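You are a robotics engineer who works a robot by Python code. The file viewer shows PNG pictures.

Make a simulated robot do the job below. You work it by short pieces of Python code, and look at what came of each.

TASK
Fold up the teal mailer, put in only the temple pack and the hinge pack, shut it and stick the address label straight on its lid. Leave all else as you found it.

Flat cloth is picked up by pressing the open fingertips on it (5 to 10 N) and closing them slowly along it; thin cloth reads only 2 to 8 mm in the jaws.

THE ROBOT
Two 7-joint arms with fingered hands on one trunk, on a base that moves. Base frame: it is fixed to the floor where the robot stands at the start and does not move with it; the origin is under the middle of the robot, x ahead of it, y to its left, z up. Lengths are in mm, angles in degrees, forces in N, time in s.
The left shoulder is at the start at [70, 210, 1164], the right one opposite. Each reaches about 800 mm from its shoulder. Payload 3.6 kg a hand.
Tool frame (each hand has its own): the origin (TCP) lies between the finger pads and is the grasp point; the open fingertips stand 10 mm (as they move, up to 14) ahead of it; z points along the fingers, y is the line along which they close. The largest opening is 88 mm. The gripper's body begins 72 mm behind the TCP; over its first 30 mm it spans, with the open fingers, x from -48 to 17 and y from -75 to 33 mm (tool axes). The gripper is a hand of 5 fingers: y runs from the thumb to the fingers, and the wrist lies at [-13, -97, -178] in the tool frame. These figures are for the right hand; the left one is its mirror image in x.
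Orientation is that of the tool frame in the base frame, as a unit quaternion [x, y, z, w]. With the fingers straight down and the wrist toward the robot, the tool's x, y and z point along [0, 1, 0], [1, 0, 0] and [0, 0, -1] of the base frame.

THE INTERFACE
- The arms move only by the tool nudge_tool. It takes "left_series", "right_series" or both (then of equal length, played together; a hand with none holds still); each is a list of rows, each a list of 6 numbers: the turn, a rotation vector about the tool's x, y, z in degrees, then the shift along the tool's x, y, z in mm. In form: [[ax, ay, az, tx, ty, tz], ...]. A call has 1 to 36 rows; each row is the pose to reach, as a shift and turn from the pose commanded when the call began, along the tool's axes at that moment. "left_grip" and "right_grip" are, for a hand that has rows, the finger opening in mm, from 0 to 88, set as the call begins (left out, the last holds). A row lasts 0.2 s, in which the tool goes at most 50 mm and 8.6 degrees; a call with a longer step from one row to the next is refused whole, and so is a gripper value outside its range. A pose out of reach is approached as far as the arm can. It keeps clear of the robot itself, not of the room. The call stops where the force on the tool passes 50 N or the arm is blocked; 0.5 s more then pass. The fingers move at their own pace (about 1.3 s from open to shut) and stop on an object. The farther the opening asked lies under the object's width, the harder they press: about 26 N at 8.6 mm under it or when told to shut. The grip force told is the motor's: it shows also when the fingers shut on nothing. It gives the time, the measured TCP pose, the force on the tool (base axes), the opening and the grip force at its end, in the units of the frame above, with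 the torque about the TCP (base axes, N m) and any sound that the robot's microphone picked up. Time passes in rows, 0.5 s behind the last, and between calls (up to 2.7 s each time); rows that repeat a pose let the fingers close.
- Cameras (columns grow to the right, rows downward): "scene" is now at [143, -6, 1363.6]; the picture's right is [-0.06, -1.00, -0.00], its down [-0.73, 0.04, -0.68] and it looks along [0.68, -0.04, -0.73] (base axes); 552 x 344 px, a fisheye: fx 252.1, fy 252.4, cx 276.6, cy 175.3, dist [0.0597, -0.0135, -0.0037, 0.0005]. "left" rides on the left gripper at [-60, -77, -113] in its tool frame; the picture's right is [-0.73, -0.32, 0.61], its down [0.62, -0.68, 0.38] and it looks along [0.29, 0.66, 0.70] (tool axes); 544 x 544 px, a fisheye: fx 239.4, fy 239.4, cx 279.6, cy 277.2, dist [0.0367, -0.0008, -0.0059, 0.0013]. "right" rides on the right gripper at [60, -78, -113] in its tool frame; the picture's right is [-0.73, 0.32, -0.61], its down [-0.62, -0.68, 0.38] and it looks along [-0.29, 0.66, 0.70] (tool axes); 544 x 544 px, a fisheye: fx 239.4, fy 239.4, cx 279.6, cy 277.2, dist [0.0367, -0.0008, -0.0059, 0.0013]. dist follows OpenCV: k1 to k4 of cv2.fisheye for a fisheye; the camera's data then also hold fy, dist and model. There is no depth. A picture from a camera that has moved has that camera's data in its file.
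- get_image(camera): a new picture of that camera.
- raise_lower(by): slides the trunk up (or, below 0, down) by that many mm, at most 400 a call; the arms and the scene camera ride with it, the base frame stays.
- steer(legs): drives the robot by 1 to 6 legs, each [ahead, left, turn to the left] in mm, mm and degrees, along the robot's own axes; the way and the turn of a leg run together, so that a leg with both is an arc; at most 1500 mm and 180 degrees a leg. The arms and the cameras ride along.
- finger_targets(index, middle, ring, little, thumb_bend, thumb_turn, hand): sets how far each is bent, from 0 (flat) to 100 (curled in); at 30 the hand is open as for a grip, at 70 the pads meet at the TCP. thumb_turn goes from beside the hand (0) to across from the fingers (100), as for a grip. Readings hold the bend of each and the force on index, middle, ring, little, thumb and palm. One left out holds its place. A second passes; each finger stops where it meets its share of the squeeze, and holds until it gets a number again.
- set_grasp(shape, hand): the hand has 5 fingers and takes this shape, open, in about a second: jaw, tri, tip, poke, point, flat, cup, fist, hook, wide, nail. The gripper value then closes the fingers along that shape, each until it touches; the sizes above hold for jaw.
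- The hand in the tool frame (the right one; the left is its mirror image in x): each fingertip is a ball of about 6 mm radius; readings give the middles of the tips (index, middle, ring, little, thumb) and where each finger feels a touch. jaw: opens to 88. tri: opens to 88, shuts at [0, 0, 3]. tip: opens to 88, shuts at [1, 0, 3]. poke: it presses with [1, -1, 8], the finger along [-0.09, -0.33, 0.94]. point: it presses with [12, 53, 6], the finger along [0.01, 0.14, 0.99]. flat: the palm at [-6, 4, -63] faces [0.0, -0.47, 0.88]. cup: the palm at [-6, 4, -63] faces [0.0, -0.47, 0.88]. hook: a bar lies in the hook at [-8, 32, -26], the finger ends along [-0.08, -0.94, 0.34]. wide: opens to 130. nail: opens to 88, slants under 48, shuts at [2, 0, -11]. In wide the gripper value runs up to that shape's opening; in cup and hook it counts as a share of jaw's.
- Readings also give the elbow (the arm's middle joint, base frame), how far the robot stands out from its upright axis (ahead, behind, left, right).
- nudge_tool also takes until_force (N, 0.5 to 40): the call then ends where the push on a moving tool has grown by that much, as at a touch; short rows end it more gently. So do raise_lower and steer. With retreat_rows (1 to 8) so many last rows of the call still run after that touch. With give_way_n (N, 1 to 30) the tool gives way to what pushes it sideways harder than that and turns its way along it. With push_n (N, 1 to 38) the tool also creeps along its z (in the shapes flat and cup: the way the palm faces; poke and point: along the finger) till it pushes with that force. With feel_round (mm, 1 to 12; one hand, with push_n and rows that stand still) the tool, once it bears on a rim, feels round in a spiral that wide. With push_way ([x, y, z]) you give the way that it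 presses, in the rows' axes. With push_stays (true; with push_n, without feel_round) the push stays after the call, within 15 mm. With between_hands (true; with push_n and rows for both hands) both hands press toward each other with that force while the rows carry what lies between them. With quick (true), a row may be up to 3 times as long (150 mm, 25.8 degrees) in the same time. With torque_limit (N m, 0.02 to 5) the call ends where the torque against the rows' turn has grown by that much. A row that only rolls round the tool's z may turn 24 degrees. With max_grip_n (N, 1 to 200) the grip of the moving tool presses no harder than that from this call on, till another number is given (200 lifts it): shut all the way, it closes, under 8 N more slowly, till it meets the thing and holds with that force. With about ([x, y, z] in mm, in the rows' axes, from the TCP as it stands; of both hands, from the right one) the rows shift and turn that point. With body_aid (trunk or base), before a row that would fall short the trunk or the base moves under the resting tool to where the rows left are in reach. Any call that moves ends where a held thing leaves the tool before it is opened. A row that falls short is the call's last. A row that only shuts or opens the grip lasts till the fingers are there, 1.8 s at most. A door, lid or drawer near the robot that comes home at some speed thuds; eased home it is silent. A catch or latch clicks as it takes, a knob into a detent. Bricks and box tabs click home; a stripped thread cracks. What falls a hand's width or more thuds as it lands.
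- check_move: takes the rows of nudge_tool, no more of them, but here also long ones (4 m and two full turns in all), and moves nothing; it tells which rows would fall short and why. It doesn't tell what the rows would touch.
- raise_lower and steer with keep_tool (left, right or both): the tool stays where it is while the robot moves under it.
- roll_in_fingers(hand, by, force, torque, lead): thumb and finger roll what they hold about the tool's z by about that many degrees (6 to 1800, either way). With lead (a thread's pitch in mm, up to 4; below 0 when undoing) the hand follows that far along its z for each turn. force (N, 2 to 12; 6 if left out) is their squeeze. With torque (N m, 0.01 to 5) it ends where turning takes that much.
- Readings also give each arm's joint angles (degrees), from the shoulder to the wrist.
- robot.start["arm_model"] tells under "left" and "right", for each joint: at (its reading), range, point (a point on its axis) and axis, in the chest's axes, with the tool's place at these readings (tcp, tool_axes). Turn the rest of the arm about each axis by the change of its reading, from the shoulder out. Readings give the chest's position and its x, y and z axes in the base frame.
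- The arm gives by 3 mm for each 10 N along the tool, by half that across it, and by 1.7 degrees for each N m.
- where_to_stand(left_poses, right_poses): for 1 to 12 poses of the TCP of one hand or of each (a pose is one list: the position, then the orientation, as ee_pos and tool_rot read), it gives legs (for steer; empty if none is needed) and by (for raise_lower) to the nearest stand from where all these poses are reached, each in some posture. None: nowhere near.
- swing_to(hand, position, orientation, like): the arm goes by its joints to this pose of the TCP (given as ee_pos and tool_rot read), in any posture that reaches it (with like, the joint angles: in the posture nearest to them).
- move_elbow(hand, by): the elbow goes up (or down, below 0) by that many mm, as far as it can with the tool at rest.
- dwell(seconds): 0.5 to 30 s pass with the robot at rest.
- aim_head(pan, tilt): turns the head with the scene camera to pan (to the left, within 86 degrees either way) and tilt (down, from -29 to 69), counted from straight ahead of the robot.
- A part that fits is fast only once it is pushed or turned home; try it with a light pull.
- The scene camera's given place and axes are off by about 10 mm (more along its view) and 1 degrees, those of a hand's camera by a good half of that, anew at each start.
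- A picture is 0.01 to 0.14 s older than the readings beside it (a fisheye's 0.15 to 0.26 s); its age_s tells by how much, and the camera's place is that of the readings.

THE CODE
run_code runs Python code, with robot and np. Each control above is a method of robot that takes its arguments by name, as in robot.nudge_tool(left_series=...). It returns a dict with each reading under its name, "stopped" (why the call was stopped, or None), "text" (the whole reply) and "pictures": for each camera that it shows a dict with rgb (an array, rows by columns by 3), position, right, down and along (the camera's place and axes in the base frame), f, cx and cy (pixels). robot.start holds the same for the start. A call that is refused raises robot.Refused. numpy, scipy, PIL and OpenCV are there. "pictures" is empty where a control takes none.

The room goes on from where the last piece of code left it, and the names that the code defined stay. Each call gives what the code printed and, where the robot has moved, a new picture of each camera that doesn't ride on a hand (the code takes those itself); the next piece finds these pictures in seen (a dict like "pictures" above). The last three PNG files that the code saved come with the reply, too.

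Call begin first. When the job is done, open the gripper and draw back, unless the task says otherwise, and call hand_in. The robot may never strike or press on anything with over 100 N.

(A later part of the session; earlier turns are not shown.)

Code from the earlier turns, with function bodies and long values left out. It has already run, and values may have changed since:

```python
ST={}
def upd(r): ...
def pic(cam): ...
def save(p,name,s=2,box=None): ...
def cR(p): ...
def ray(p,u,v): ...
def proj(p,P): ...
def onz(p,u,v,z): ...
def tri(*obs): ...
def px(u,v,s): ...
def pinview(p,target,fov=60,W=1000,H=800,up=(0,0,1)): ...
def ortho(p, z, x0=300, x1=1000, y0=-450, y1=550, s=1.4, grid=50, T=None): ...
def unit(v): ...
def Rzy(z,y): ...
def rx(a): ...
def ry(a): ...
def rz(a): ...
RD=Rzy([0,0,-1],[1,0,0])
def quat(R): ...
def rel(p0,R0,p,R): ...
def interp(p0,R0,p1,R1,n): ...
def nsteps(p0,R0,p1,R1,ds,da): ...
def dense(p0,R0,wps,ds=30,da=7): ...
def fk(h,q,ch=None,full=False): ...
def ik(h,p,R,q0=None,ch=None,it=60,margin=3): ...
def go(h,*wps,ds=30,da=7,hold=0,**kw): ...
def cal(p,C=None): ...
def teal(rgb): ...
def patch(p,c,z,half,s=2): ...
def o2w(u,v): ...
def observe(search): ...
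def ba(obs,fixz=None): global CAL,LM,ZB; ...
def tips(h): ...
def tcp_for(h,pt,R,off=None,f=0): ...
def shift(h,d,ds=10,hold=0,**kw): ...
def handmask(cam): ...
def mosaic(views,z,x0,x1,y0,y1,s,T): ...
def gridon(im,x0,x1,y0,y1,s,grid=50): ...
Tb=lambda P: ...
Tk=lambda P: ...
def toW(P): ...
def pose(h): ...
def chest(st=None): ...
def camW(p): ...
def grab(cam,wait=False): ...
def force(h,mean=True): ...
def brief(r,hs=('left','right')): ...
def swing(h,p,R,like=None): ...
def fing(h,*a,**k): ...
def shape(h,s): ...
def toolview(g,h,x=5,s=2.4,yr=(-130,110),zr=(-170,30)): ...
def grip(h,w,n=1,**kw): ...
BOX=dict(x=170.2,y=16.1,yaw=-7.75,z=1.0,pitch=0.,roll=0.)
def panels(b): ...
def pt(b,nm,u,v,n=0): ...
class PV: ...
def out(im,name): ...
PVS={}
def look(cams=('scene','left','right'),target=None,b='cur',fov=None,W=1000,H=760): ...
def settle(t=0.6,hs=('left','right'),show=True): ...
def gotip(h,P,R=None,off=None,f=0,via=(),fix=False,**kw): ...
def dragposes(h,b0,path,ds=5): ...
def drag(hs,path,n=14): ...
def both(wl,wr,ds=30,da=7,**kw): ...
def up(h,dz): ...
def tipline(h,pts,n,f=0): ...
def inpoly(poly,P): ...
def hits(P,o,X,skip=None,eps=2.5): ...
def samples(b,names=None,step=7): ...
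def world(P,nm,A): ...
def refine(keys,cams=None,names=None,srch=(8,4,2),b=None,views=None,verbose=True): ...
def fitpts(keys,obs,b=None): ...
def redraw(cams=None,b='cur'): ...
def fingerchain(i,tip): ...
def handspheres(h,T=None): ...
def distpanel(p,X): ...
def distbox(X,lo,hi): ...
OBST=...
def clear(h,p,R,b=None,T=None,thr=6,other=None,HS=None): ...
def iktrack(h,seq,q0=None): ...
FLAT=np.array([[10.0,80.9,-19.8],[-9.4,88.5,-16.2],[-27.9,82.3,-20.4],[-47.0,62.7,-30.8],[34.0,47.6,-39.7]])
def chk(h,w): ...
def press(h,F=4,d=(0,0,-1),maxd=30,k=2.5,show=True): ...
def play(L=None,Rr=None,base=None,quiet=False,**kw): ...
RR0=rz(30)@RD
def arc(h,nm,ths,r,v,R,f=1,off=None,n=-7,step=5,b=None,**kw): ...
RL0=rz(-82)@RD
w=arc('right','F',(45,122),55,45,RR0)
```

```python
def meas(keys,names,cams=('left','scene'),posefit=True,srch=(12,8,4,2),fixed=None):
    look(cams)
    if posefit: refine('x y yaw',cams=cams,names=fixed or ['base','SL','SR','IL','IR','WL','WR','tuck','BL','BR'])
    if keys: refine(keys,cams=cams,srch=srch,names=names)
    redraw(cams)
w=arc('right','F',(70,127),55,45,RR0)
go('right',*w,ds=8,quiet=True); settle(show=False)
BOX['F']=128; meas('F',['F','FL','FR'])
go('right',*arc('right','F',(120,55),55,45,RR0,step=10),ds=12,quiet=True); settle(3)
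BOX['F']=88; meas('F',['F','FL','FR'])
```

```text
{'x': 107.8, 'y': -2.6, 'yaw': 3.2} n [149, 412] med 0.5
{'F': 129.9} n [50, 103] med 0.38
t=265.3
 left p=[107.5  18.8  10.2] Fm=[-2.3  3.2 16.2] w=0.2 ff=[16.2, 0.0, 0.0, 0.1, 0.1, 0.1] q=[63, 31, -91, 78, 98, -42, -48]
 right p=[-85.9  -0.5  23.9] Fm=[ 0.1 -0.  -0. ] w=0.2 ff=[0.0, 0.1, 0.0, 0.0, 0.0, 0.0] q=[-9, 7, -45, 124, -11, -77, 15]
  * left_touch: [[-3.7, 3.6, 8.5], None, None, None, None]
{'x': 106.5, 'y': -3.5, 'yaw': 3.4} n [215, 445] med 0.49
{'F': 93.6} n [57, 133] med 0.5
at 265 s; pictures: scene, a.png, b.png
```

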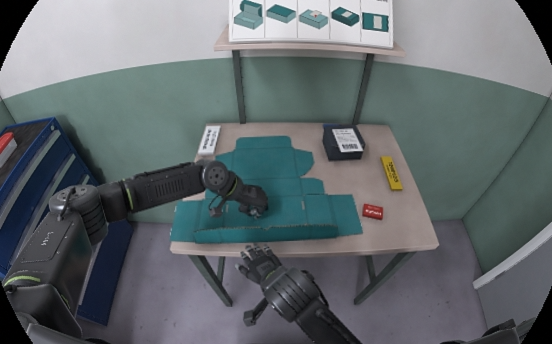

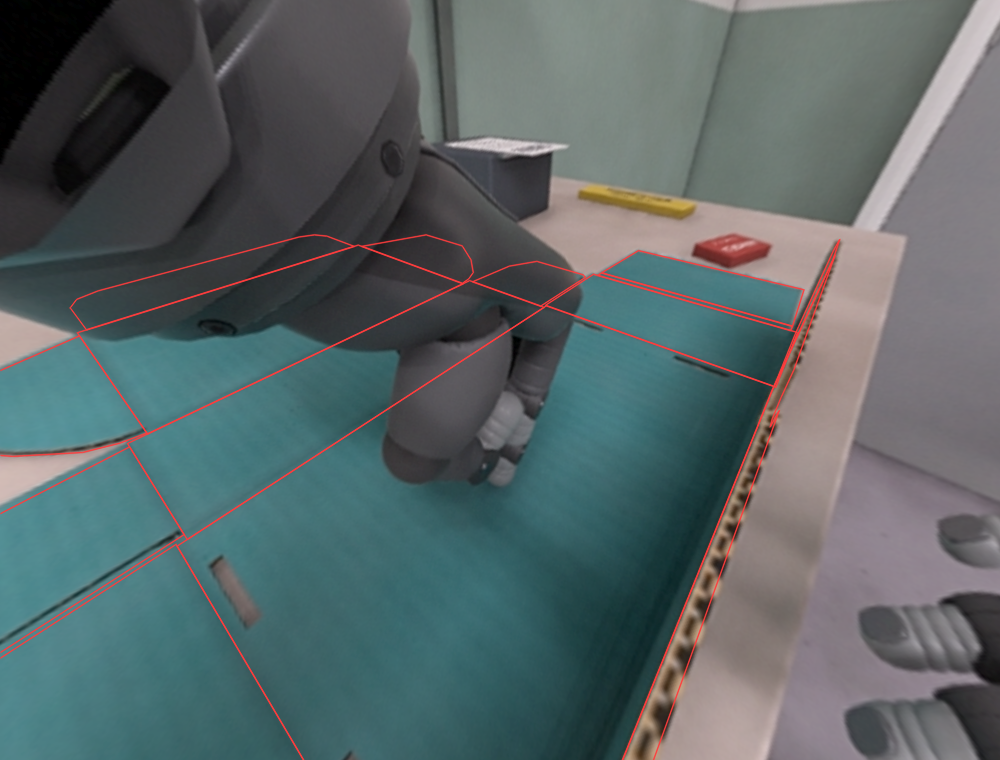

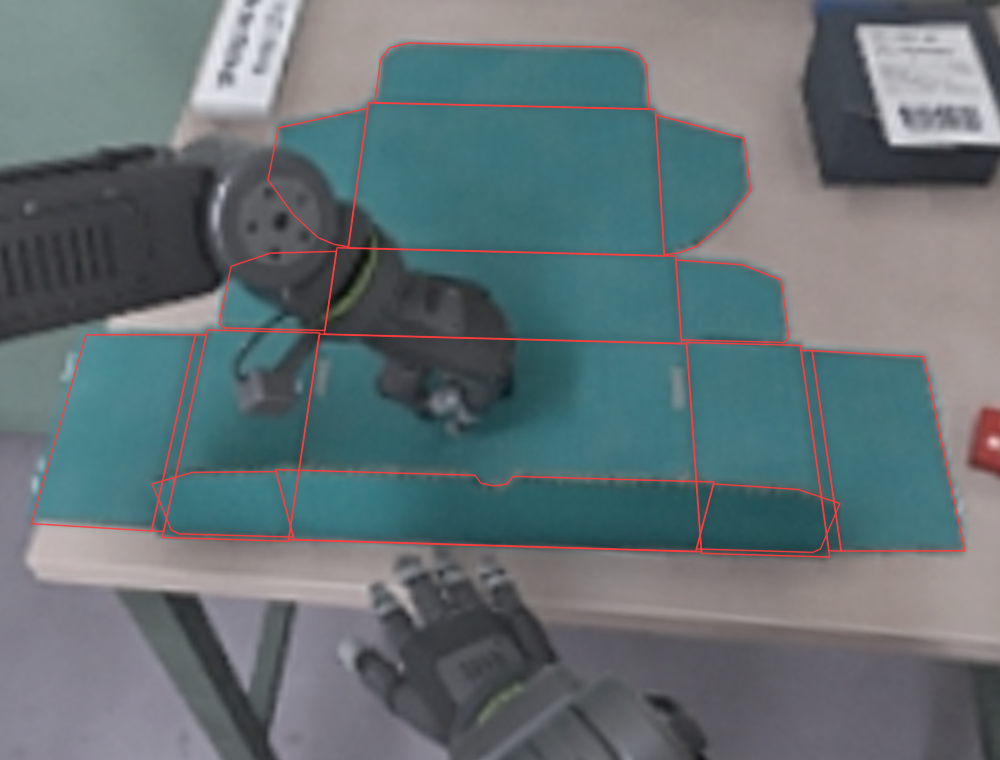

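```python
BOX.update(x=107.6,y=-3,yaw=3.3,F=92.5)
shift('left',[0,0,10],quiet=True)
RL0=rz(-95)@RD
for xx in (-50,-58,-64,-66):
    print(xx,clear('left',tcp_for('left',pt(BOX,'base',xx,-22,16),RL0),RL0))
chk('left',[(tcp_for('left',pt(BOX,'base',-50,-22,16),RL0),RL0),(tcp_for('left',pt(BOX,'base',-125,-22,16),RL0),RL0)])
go('right',up('right',60),(np.array([-60,-150,110.]),rz(35)@RD))
```

```text
-50 ['F/th1:2', 'F/idx1:6', 'F/palm:6']
-58 ['F/th1:-6', 'F/idx1:-2', 'F/palm:-0']
-64 ['F/th1:-10', 'F/idx1:-8', 'F/palm:-3', 'F/mid1:4']
-66 ['F/idx1:-9', 'F/th1:-9', 'F/palm:-3', 'F/mid1:2']
every row is in reach
t=267.9
 right p=[-86.3  -1.2  58.5] F=[-0.1  0.8  0.3] w=0.2 ff=[0.0, 0.1, 0.0, 0.0, 0.0, 0.0] q=[-18, -7, -38, 129, -16, -81, -3]
  * right hand out of reach, approached as far as the arm can: row 2 (row 2: the arm would meet the robot's body; short by 23.0 mm and 0.0 degrees)
at 268 s; pictures: scene
```

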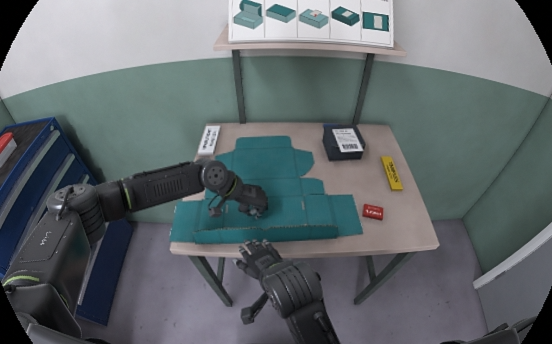

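```python
go('right',(np.array([-70,-130,65.]),rz(35)@RD),(np.array([-20,-220,110.]),rz(40)@RD))
r=upd(robot.move_elbow(hand='right',by=200)); brief(r,['right']); print(toW(ST['right_elbow']))
shift('left',[0,0,100],ds=20,quiet=True)
r=upd(robot.steer(legs=[[-60,20,0]])); brief(r); print(chest()[0])
```

```text
t=268.6
 right p=[-84.3 -18.3  60.4] F=[-0.3  0.1 -0.2] w=0.2 ff=[0.1, 0.1, 0.1, 0.0, 0.1, 0.1] q=[-20, -8, -34, 131, -14, -81, -8]
  * right hand out of reach, approached as far as the arm can: row 1 (row 1: the arm would meet the robot's body; short by 9.0 mm and 0.0 degrees)
t=269.3
 right p=[-84.3 -18.6  60.4] F=[-0.9 -0.5 -0.1] w=0.2 ff=[0.1, 0.0, 0.0, 0.1, 0.0, 0.1] q=[-20, -8, -34, 131, -14, -81, -8]
  * right hand out of reach, approached as far as the arm can: row 1
[-410.88 -187.94  129.  ]
t=273.5
 left p=[ 45.4  39.4 116.6] F=[-0.5 -0.3  0.5] w=0.2 ff=[0.1, 0.0, 0.1, 0.0, 0.1, 0.0] q=[74, 37, -90, 92, 97, -49, -36]
 right p=[-145.3    1.    60.1] F=[ 0.2 -0.5 -0.2] w=0.2 ff=[0.0, 0.1, 0.0, 0.0, 0.0, 0.1] q=[-20, -8, -34, 132, -14, -81, -8]
[-461.74  -14.23  419.1 ]
at 273 s; pictures: scene
```

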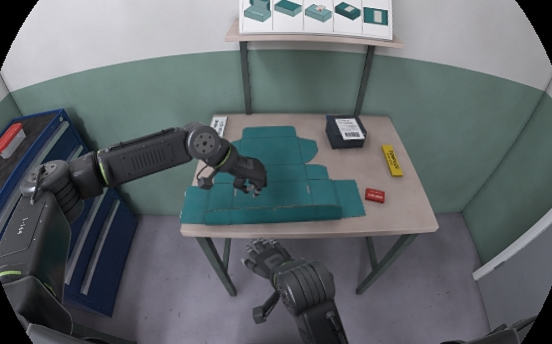

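```python
r=upd(robot.raise_lower(by=130)); brief(r)
go('left',(np.array([60,200,260.]),rz(-60)@RD))
swing('right',[-30,-220,250],rz(40)@RD,like=[90,55,-105,120,65,-45,35])
print(toW(ST['right_elbow']),chest()[0])
r=upd(robot.raise_lower(by=-110)); brief(r); print(chest()[0])
r=upd(robot.aim_head(pan=0,tilt=48))
meas('F',['F','FL','FR'],cams=('left','scene','right'))
```

```text
t=274.5 STOP: the arm was blocked (arm near the robot's body); the commanded pose is now the measured one
 left p=[ 47.1  39.1 124.1] F=[0.4 0.6 0. ] w=0.2 ff=[0.0, 0.0, 0.0, 0.0, 0.0, 0.0] q=[74, 37, -90, 92, 97, -49, -36]
 right p=[-143.2   -0.9   69.2] F=[0.6 0.9 0.4] w=0.2 ff=[0.0, 0.0, 0.0, 0.0, 0.0, 0.0] q=[-20, -8, -34, 132, -14, -82, -8]
  * stops so far: 1
t=276.7
 left p=[ 56.2 199.3 260.5] F=[-0.5 -0.1 -0.3] w=0.2 ff=[0.0, 0.1, 0.0, 0.1, 0.0, 0.0] q=[87, 62, -83, 102, 103, -60, -23]
  * stops so far: 1
t=280.0
 right p=[ -30.5 -220.5  249. ] F=[-0.1 -0.2  0.4] w=0.2 ff=[0.0, 0.1, 0.1, 0.0, 0.0, 0.0] q=[78, 76, -78, 131, 78, -57, 18]
  * stops so far: 1
[-290.16 -515.29  417.3 ] [-460.66  -16.02  431.8 ]
t=281.9
 left p=[ 56.7 197.  151.6] F=[-0.6 -0.2  0.3] w=0.2 ff=[0.0, 0.1, 0.1, 0.1, 0.0, 0.1] q=[86, 62, -84, 102, 102, -59, -23]
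 right p=[ -28.5 -221.   140.7] F=[ 0.5 -0.2 -0.4] w=0.2 ff=[0.0, 0.0, 0.1, 0.1, 0.0, 0.1] q=[79, 76, -78, 131, 78, -57, 18]
  * stops so far: 1
[-460.64  -15.29  319.7 ]
{'x': 107.6, 'y': -4.6, 'yaw': 3.2} n [352, 469, 386] med 0.42
{'F': 93.2} n [89, 141, 140] med 0.33
at 283 s; pictures: scene, a.png, b.png, c.png
```

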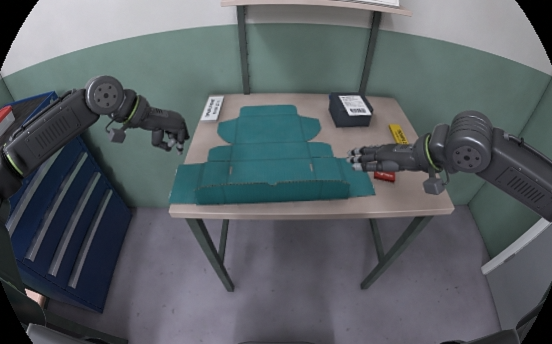

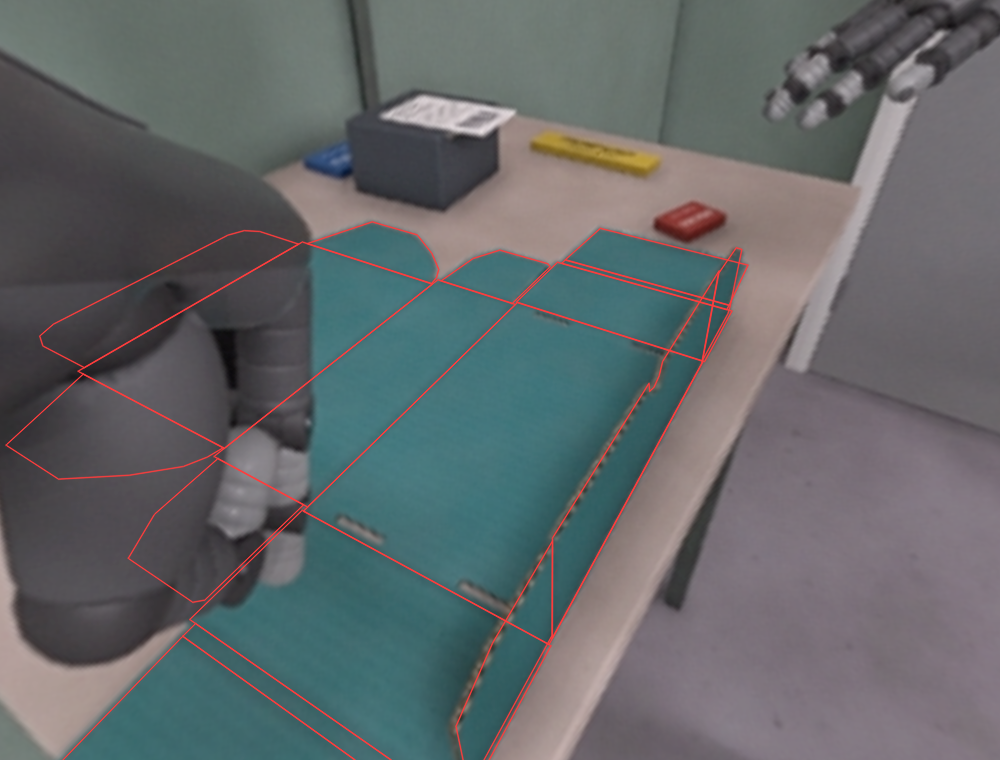

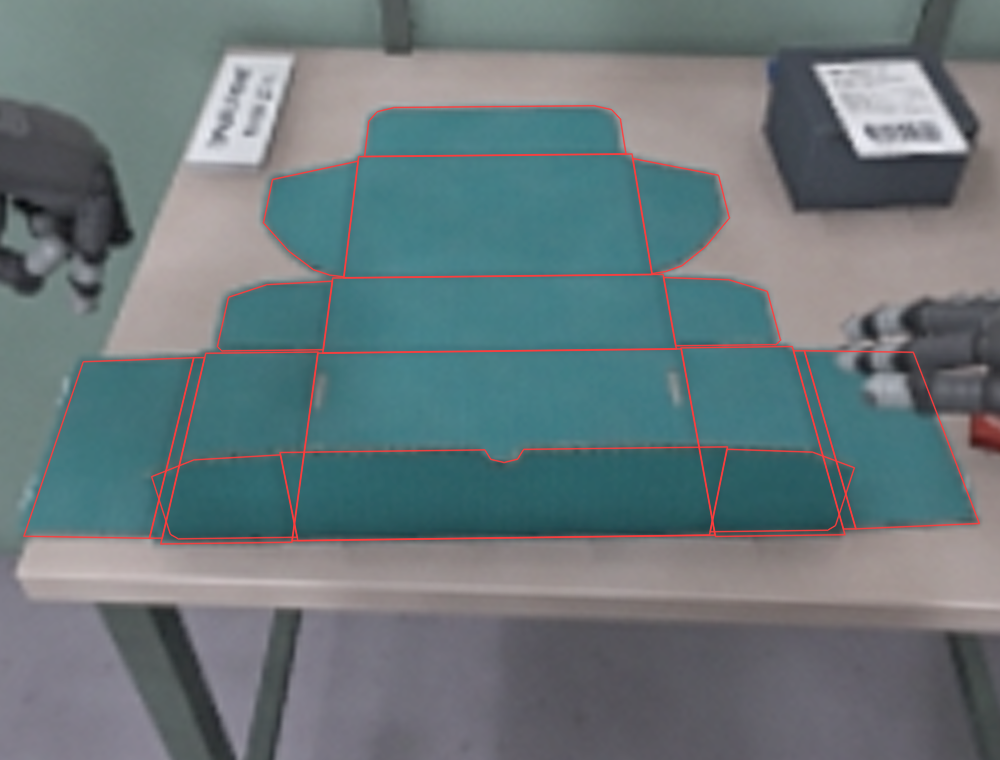

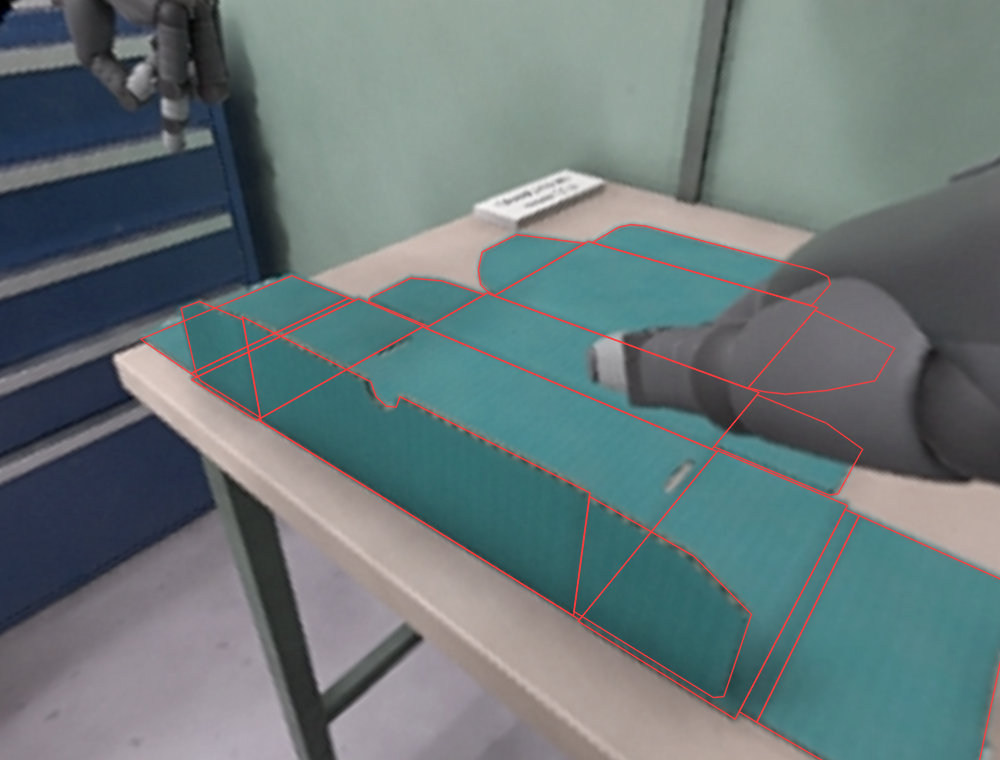

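```python
class Halt(Exception): pass
_play2=play
def play(L=None,Rr=None,base=None,quiet=False,soft=False,**kw):
    r=_play2(L=L,Rr=Rr,base=base,quiet=quiet,**kw)
    bad=(r['stopped'] and 'as much as was asked' not in r['stopped']) or any('out of reach' in k for k in r)
    if bad and not soft: raise Halt('unexpected stop')
    return r
robot.start['stops so far']=0
def trunk(by,**kw):
    r=upd(robot.raise_lower(by=by,**kw)); print('chest',chest()[0],r['stopped'])
    if r['stopped']: raise Halt(r['stopped'])
trunk(90)
RL0=rz(-92)@RD
gotip('left',pt(BOX,'base',-35,-22,20),RL0,via=[pt(BOX,'base',-25,20,120)],quiet=True)
gotip('left',pt(BOX,'base',-35,-22,20)+[-74,3,0],RL0,ds=5)
BOX.update(x=52,y=-2,yaw=1); meas(None,None,cams=('left','scene','right'))
```

```text
chest [-458.96  -15.79  414.6 ] None
t=291.8
 left p=[  5.2 -24.5  19.8] F=[0.8 0.6 0.7] w=0.2 ff=[0.7, 0.0, 0.0, 0.1, 0.0, 0.1] q=[66, 26, -94, 86, 94, -43, -43]
  * left_touch: [[-7.7, 7.9, -34.2], None, None, None, None]
{'x': 72.2, 'y': -2.2, 'yaw': 0.8} n [78, 409, 353] med 0.44
at 292 s; pictures: scene, a.png, b.png, c.png
```

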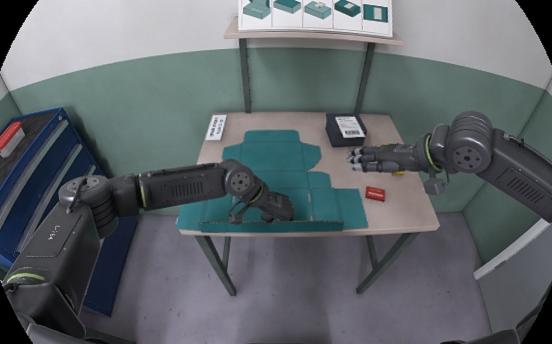

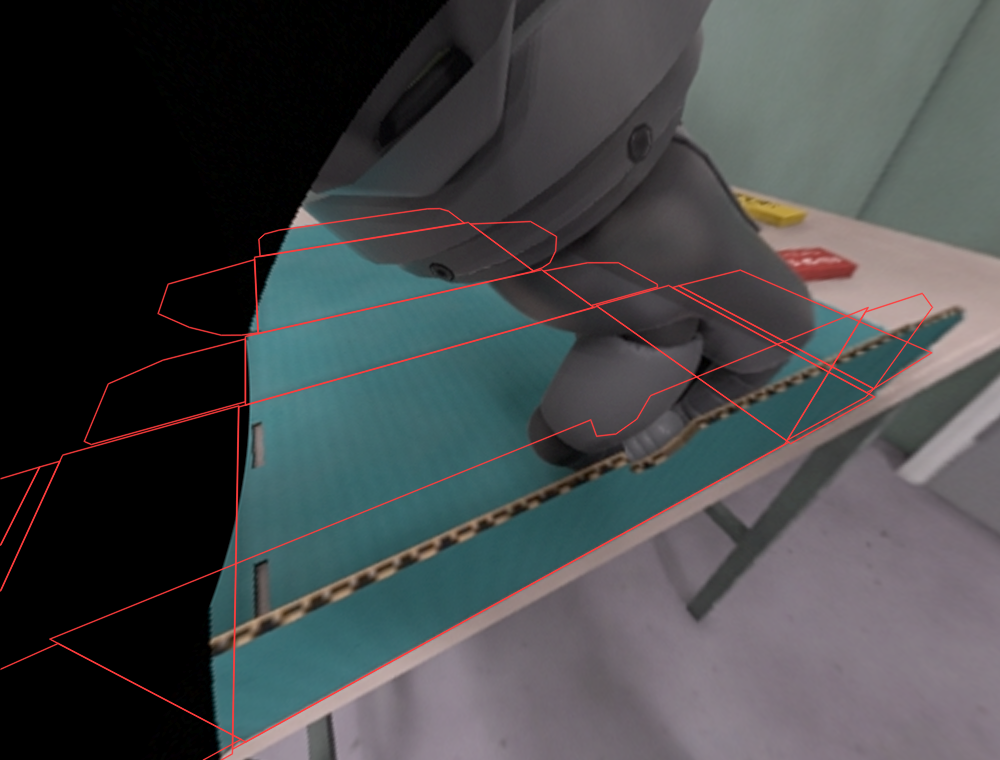

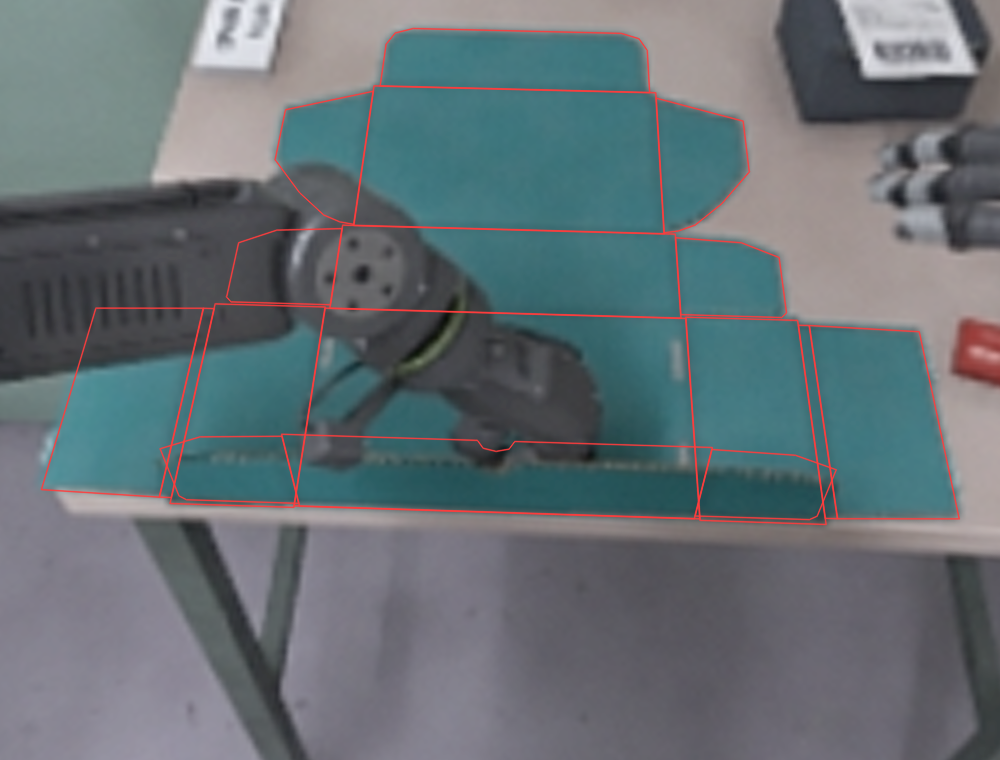

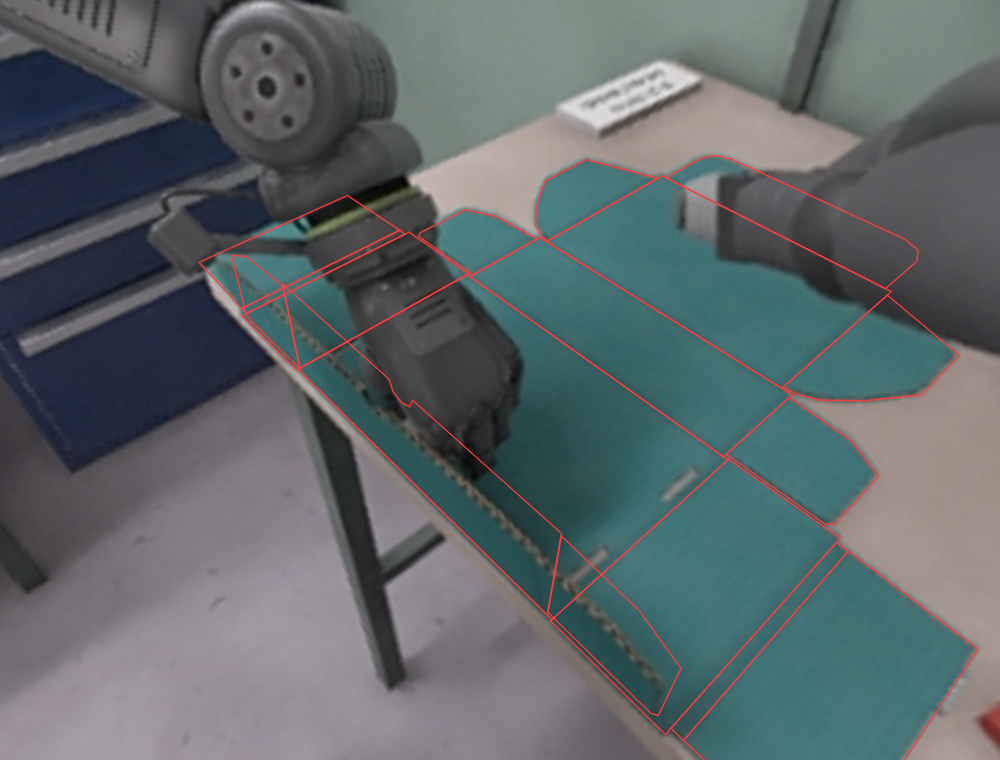

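```python
BOX['F']=80; refine('F',srch=(12,8,4,2),names=['F','FL','FR'])
shift('left',[-25,0,0],ds=5)
shift('left',[35,0,3],ds=8)
shift('left',[20,80,100],ds=25)
BOX.update(x=48,yaw=0,F=90); meas('F',['F','FL','FR'],cams=('left','scene','right'))
```

```text
{'F': 68.6} n [90, 52, 144] med 0.31
t=293.5
 left p=[-18.9 -24.6  22.6] F=[ 1.  -0.2 -0.2] w=0.2 ff=[0.5, 0.1, 0.0, 0.1, 0.1, 0.0] q=[66, 29, -96, 92, 89, -41, -37]
t=295.0
 left p=[ 14.  -23.4  23.4] F=[ 0.1  0.3 -0.2] w=0.2 ff=[0.0, 0.0, 0.0, 0.0, 0.0, 0.0] q=[66, 26, -93, 84, 95, -45, -45]
t=296.7
 left p=[ 33.9  54.  122.8] F=[-0.3  0.1 -0.1] w=0.2 ff=[0.0, 0.0, 0.2, 0.0, 0.0, 0.0] q=[74, 39, -87, 92, 104, -56, -48]
{'x': 47.1, 'y': -3.0, 'yaw': -0.4} n [275, 442, 420] med 0.61
{'F': 91.5} n [119, 58, 78] med 0.75
at 297 s; pictures: scene, a.png, b.png, c.png
```

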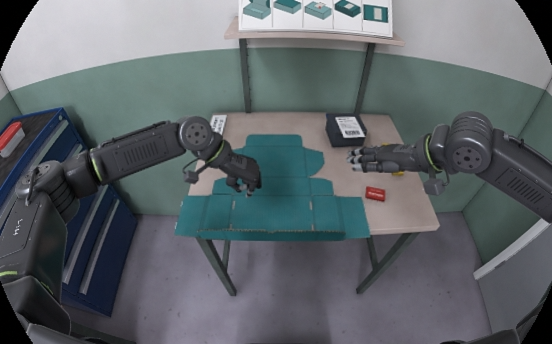

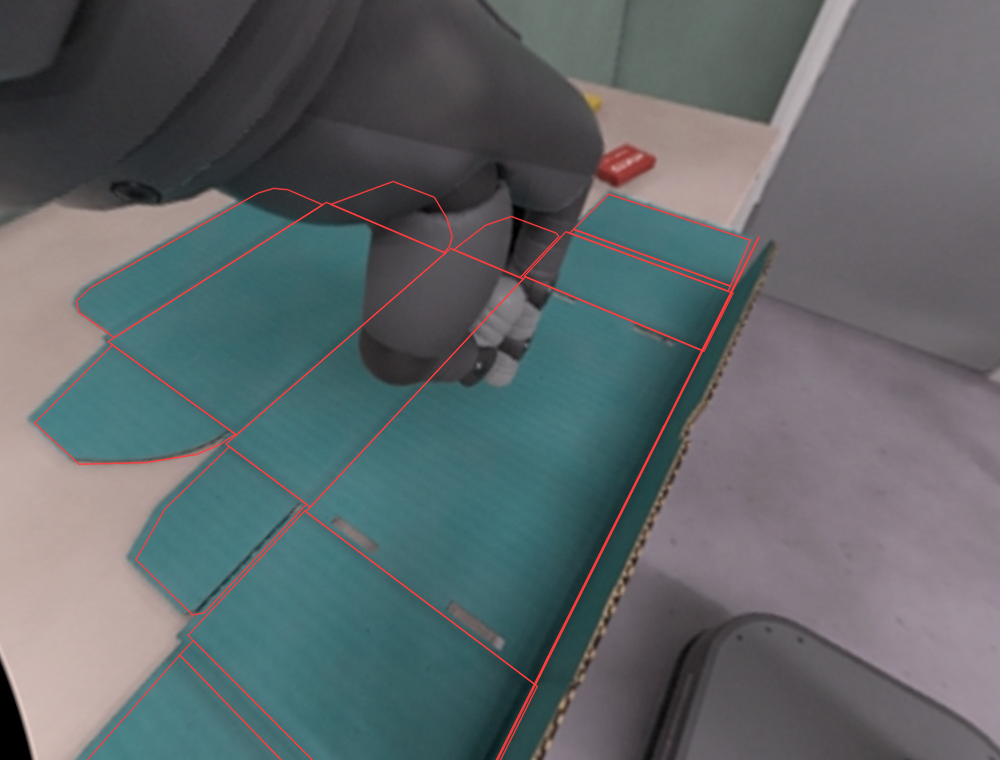

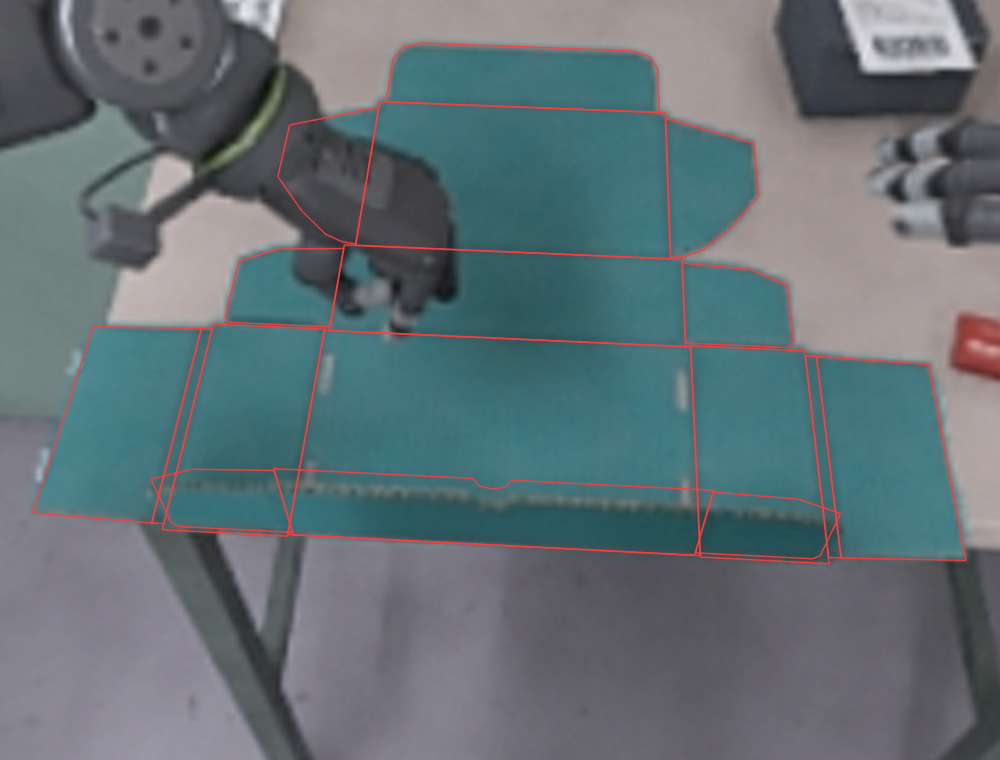

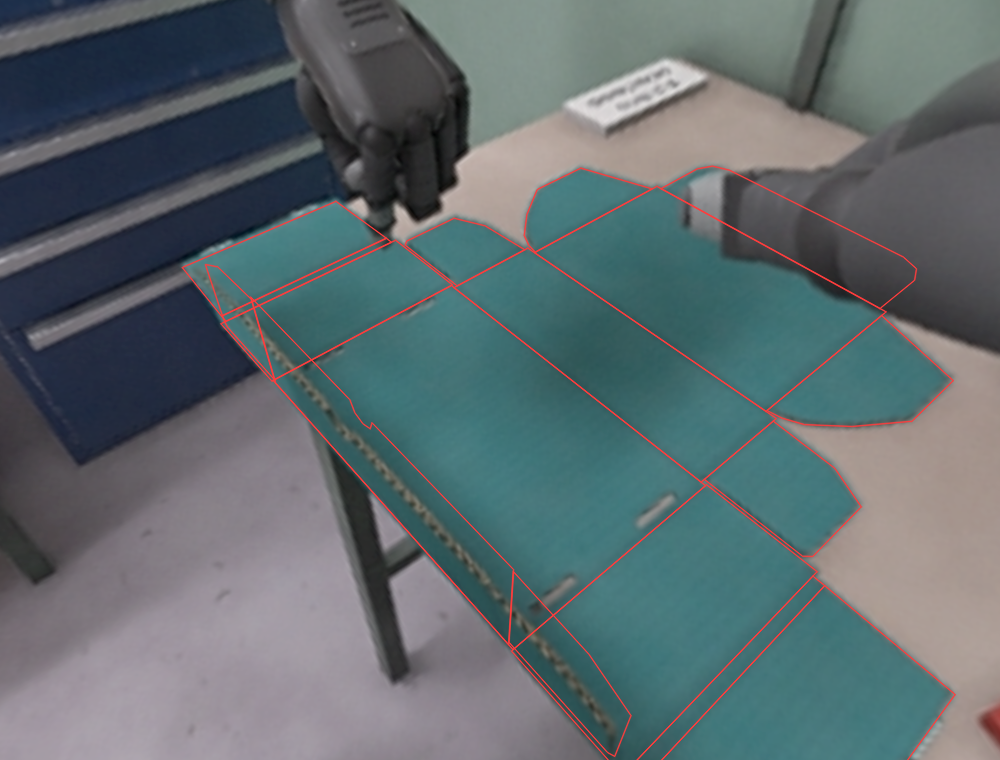

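```python
BOX['F']=74; refine('F',srch=(8,4,2),names=['F','FL','FR'])
def tilted(b,th):
    c=pt(b,'B',0,0); ex=rz(b['yaw'])@ry(th)@np.array([1,0,0.]); o=c-74*ex
    return dict(b,x=o[0],y=o[1],z=o[2],pitch=th,B=th)
def armclear(h,q,b=None):
    p,R,pts,axs=fk(h,q,full=True); X=np.array([pts[3]+(pts[5]-pts[3])*t for t in np.linspace(0,1,20)])
    D={k:(distpanel(x,X)-52).min() for k,x in panels(b or BOX).items()}; D.update({k:(distbox(X,*v)-52).min() for k,v in OBST.items()})
    k=min(D,key=D.get); return k,round(D[k])
for yaw in(-60,-80):
  RL0=rz(yaw)@RD; hp=(tcp_for('left',pt(BOX,'B',42,0,7),RL0),RL0); q,e,ea=ik('left',*hp); print(q,e)
  for th in(40,50,55,60): print(yaw,th,clear('left',*hp,tilted(BOX,th),thr=15),armclear('left',q,tilted(BOX,th)))
RR0=rz(36)@RD
def liftp(th,r=60): return (pt(tilted(BOX,th),'base',-r,-5,-7)-RR0@FLAT[2],RR0)
w=[(np.array([-75,-40,60])-RR0@FLAT[2],RR0),(np.array([-60,-8,-38])-RR0@FLAT[2],RR0),(np.array([-15,-8,-36])-RR0@FLAT[2],RR0)]
print([clear('right',*x,T=FLAT) for x in dense(*pose('right'),w,ds=15) if clear('right',*x,T=FLAT)])
chk('right',w+[liftp(t) for t in range(0,60,10)]); print(iktrack('right',dense(*pose('right'),w+[liftp(t) for t in range(0,60,10)])))
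```

```text
{'F': 73.1} n [45, 60, 112] med 0.5
[ 60.69   9.39 -73.28  43.76  84.36 -45.16 -38.35] 1.6807529928930884e-13
-60 40 ['B/idx3:0', 'table/idx3:2'] ('F', 1)
-60 50 ['F/wrist:-0', 'F/cam:1', 'B/idx3:-0', 'FL/wrist:6', 'table/idx3:2'] ('F', -21)
-60 55 ['base/cam:6', 'F/wrist:-16', 'F/cam:-6', 'B/idx3:0', 'FL/wrist:-9', 'table/idx3:2'] ('F', -30)
-60 60 ['base/cam:-6', 'F/wrist:-32', 'F/cam:-12', 'F/flange:5', 'B/idx3:-0', 'FL/wrist:-22', 'table/idx3:2'] ('F', -37)
[ 63.36  -1.17 -63.78  20.21  93.64 -59.18 -75.81] 7.489090251417587
-80 40 ['B/idx3:0', 'table/idx3:2'] ('F', 12)
-80 50 ['B/idx3:-0', 'table/idx3:2'] ('F', -10)
-80 55 ['F/cam:10', 'B/idx3:0', 'table/idx3:2'] ('F', -19)
-80 60 ['base/cam:12', 'F/wrist:1', 'F/cam:4', 'B/idx3:-0', 'FL/wrist:5', 'table/idx3:2'] ('F', -27)
[]
every row is in reach
((5, 1), array([ 58.,  38., -88., 124.,  29., -67.,  56.]))
at 297 s; pictures: scene
```

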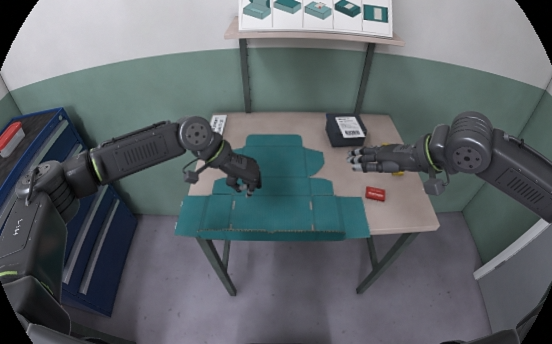

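```python
FLATL=FLAT*[-1,1,1]
for yaw,tl in((-70,0),(-80,0),(-80,10),(-90,10)):
  RL0=rz(yaw)@ry(tl)@RD; hp=(pt(BOX,'B',36,10,7)-RL0@FLATL[1],RL0); q,e,ea=ik('left',*hp); print(yaw,tl,q,e)
  for th in(45,55,60): print('   ',th,clear('left',*hp,tilted(BOX,th),T=FLATL,thr=12),armclear('left',q,tilted(BOX,th)))
```

```text
-70 0 [ 54.96  26.2  -71.84  59.87  91.61 -49.02 -52.38] 2.1090076642815105e-13
    45 ['base/th2:-6', 'base/cam:8', 'base/idx3:12', 'F/cam:9', 'B/mid3:0', 'B/idx3:4', 'B/ring3:4', 'FL/cam:-16', 'FL/wrist:-10', 'SL/cam:-11', 'table/mid3:2', 'table/idx3:6', 'table/ring3:6'] ('FL', -16)
    55 ['base/th1:-10', 'base/cam:7', 'base/idx3:12', 'F/wrist:9', 'F/cam:11', 'B/mid3:0', 'B/idx3:4', 'B/ring3:4', 'FL/wrist:-38', 'FL/cam:-10', 'FL/flange:-1', 'SL/cam:-13', 'table/mid3:2', 'table/idx3:6', 'table/ring3:6'] ('FL', -37)
    60 ['base/th1:-12', 'base/idx3:11', 'base/flange:12', 'F/wrist:7', 'B/mid3:-0', 'B/idx3:4', 'B/ring3:4', 'FL/wrist:-52', 'FL/flange:-9', 'FL/cam:3', 'SL/cam:-1', 'SL/wrist:0', 'SL/flange:7', 'SL/th1:8', 'SL/palm:12', 'RL/wrist:1', 'IL/wrist:2', 'table/mid3:2', 'table/idx3:6', 'table/ring3:6'] ('FL', -45)
-80 0 [ 57.65  19.59 -69.53  44.54  99.08 -57.9  -72.4 ] 1.6587787186393757e-13
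    45 ['base/th2:-1', 'base/idx3:12', 'B/mid3:0', 'B/idx3:4', 'B/ring3:4', 'FL/cam:7', 'SL/cam:7', 'table/mid3:2', 'table/idx3:6', 'table/ring3:6'] ('FL', -1)
    55 ['base/th2:-8', 'base/idx3:12', 'B/mid3:0', 'B/idx3:4', 'B/ring3:4', 'FL/wrist:-6', 'FL/cam:-3', 'SL/cam:-15', 'RL/cam:-0', 'IL/cam:6', 'table/mid3:2', 'table/idx3:6', 'table/ring3:6'] ('FL', -21)
    60 ['base/th1:-10', 'base/idx3:12', 'B/mid3:-0', 'B/idx3:4', 'B/ring3:4', 'FL/wrist:-20', 'FL/cam:-4', 'FL/flange:11', 'SL/cam:-24', 'RL/cam:-2', 'IL/cam:5', 'table/mid3:2', 'table/idx3:6', 'table/ring3:6'] ('FL', -29)
-80 10 [ 63.97  19.21 -79.82  48.19  94.81 -59.23 -60.54] 1.553576140913025e-13
    45 ['base/th2:6', 'B/mid3:0', 'B/idx3:5', 'B/ring3:5', 'FL/cam:-4', 'table/mid3:2', 'table/idx3:7', 'table/ring3:7'] ('FL', 12)
    55 ['base/th2:-1', 'F/cam:9', 'F/wrist:10', 'B/mid3:0', 'B/idx3:5', 'B/ring3:5', 'FL/cam:-18', 'FL/wrist:-3', 'SL/cam:4', 'table/mid3:2', 'table/idx3:7', 'table/ring3:7'] ('FL', -8)
    60 ['base/th2:-5', 'base/cam:9', 'F/wrist:-1', 'F/flange:6', 'F/cam:8', 'B/mid3:-0', 'B/idx3:5', 'B/ring3:5', 'FL/cam:-24', 'FL/wrist:-18', 'FL/flange:-0', 'SL/cam:-9', 'table/mid3:2', 'table/idx3:7', 'table/ring3:7'] ('FL', -18)
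-90 10 [ 65.94   9.56 -76.85  27.68  98.96 -66.88 -81.8 ] 3.9395493967353916e-13
    45 ['B/mid3:0', 'B/idx3:5', 'B/ring3:5', 'table/mid3:2', 'table/idx3:7', 'table/ring3:7'] ('FL', 19)
    55 ['base/th2:5', 'B/mid3:0', 'B/idx3:5', 'B/ring3:5', 'FL/cam:2', 'table/mid3:2', 'table/idx3:7', 'table/ring3:7'] ('FL', 0)
    60 ['base/th2:2', 'B/mid3:-0', 'B/idx3:5', 'B/ring3:5', 'FL/cam:-5', 'FL/wrist:7', 'table/mid3:2', 'table/idx3:7', 'table/ring3:7'] ('FL', -8)
at 297 s; pictures: none, as the robot has not moved
```

```python
def steer(a,l,t=0,**kw):
    r=upd(robot.steer(legs=[[a,l,t]],**kw)); print('chest',chest()[0],ST['robot x, y, heading'],r['stopped'])
    if r['stopped']: raise Halt(r['stopped'])
steer(70,0); 
shape('right','poke'); fing('right',index=0); fing('right',index=0); settle(1,show=False)
STICK=np.array(ST['right_fingertips']); print(STICK,ST['right_bend'])
trunk(-35)
RR0=rz(80)@RD
for th in(8,30,60,90,110,130):
    b=dict(BOX,B=th); p=pt(b,'WR',32,78,-7)-RR0@STICK[0]; q,e,ea=ik('right',p,RR0)
    print(th,clear('right',p,RR0,b),np.round(q),round(e),armclear('right',q,b))
RL0=rz(-85)@RD
print(clear('left',tcp_for('left',pt(BOX,'base',-60,10,7),RL0),RL0,dict(BOX,F=73)))
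meas('F',['F','FL','FR'],cams=('left','scene','right'),srch=(6,3))
```

```text
chest [-390.4   -15.82  411.3 ] [64.1, 284.4, -14.5] None
[[ 10.4  80.8 -21.4]
 [ -8.5  -3.1 -38.8]
 [-20.8  -6.  -46.1]
 [-32.3  -7.3 -51.1]
 [  6.1  -1.3 -34. ]] [0.0, 93.0, 95.0, 96.0, 100.0, 99.0]
chest [-390.2   -16.59  377.1 ] None
8 ['WR/idx3:-6'] [ 65.  20. -68.  25. 108. -70. -89.] 33 ('disp', 93)
30 ['WR/idx3:-7'] [ 71.  21. -70.  25. 109. -74. -86.] 0 ('disp', 126)
60 ['WR/idx2:-8'] [ 74.  42. -80.  66. 113. -66. -65.] 0 ('WR', 138)
90 ['WR/idx1:-4'] [ 74.  57. -80.  92. 110. -62. -53.] 0 ('WR', 136)
110 ['WR/idx3:-0'] [ 69.  64. -78. 106. 106. -59. -47.] 0 ('WR', 140)
130 ['WR/idx3:-0'] [ 62.  70. -76. 115. 102. -54. -45.] 0 ('WR', 146)
['base/idx3:-0', 'F/th1:3']
{'x': 46.6, 'y': -3.3, 'yaw': -0.4} n [355, 459, 471] med 0.56
{'F': 67.9} n [64, 55, 15] med 0.25
at 306 s; pictures: scene, a.png, b.png, c.png
```

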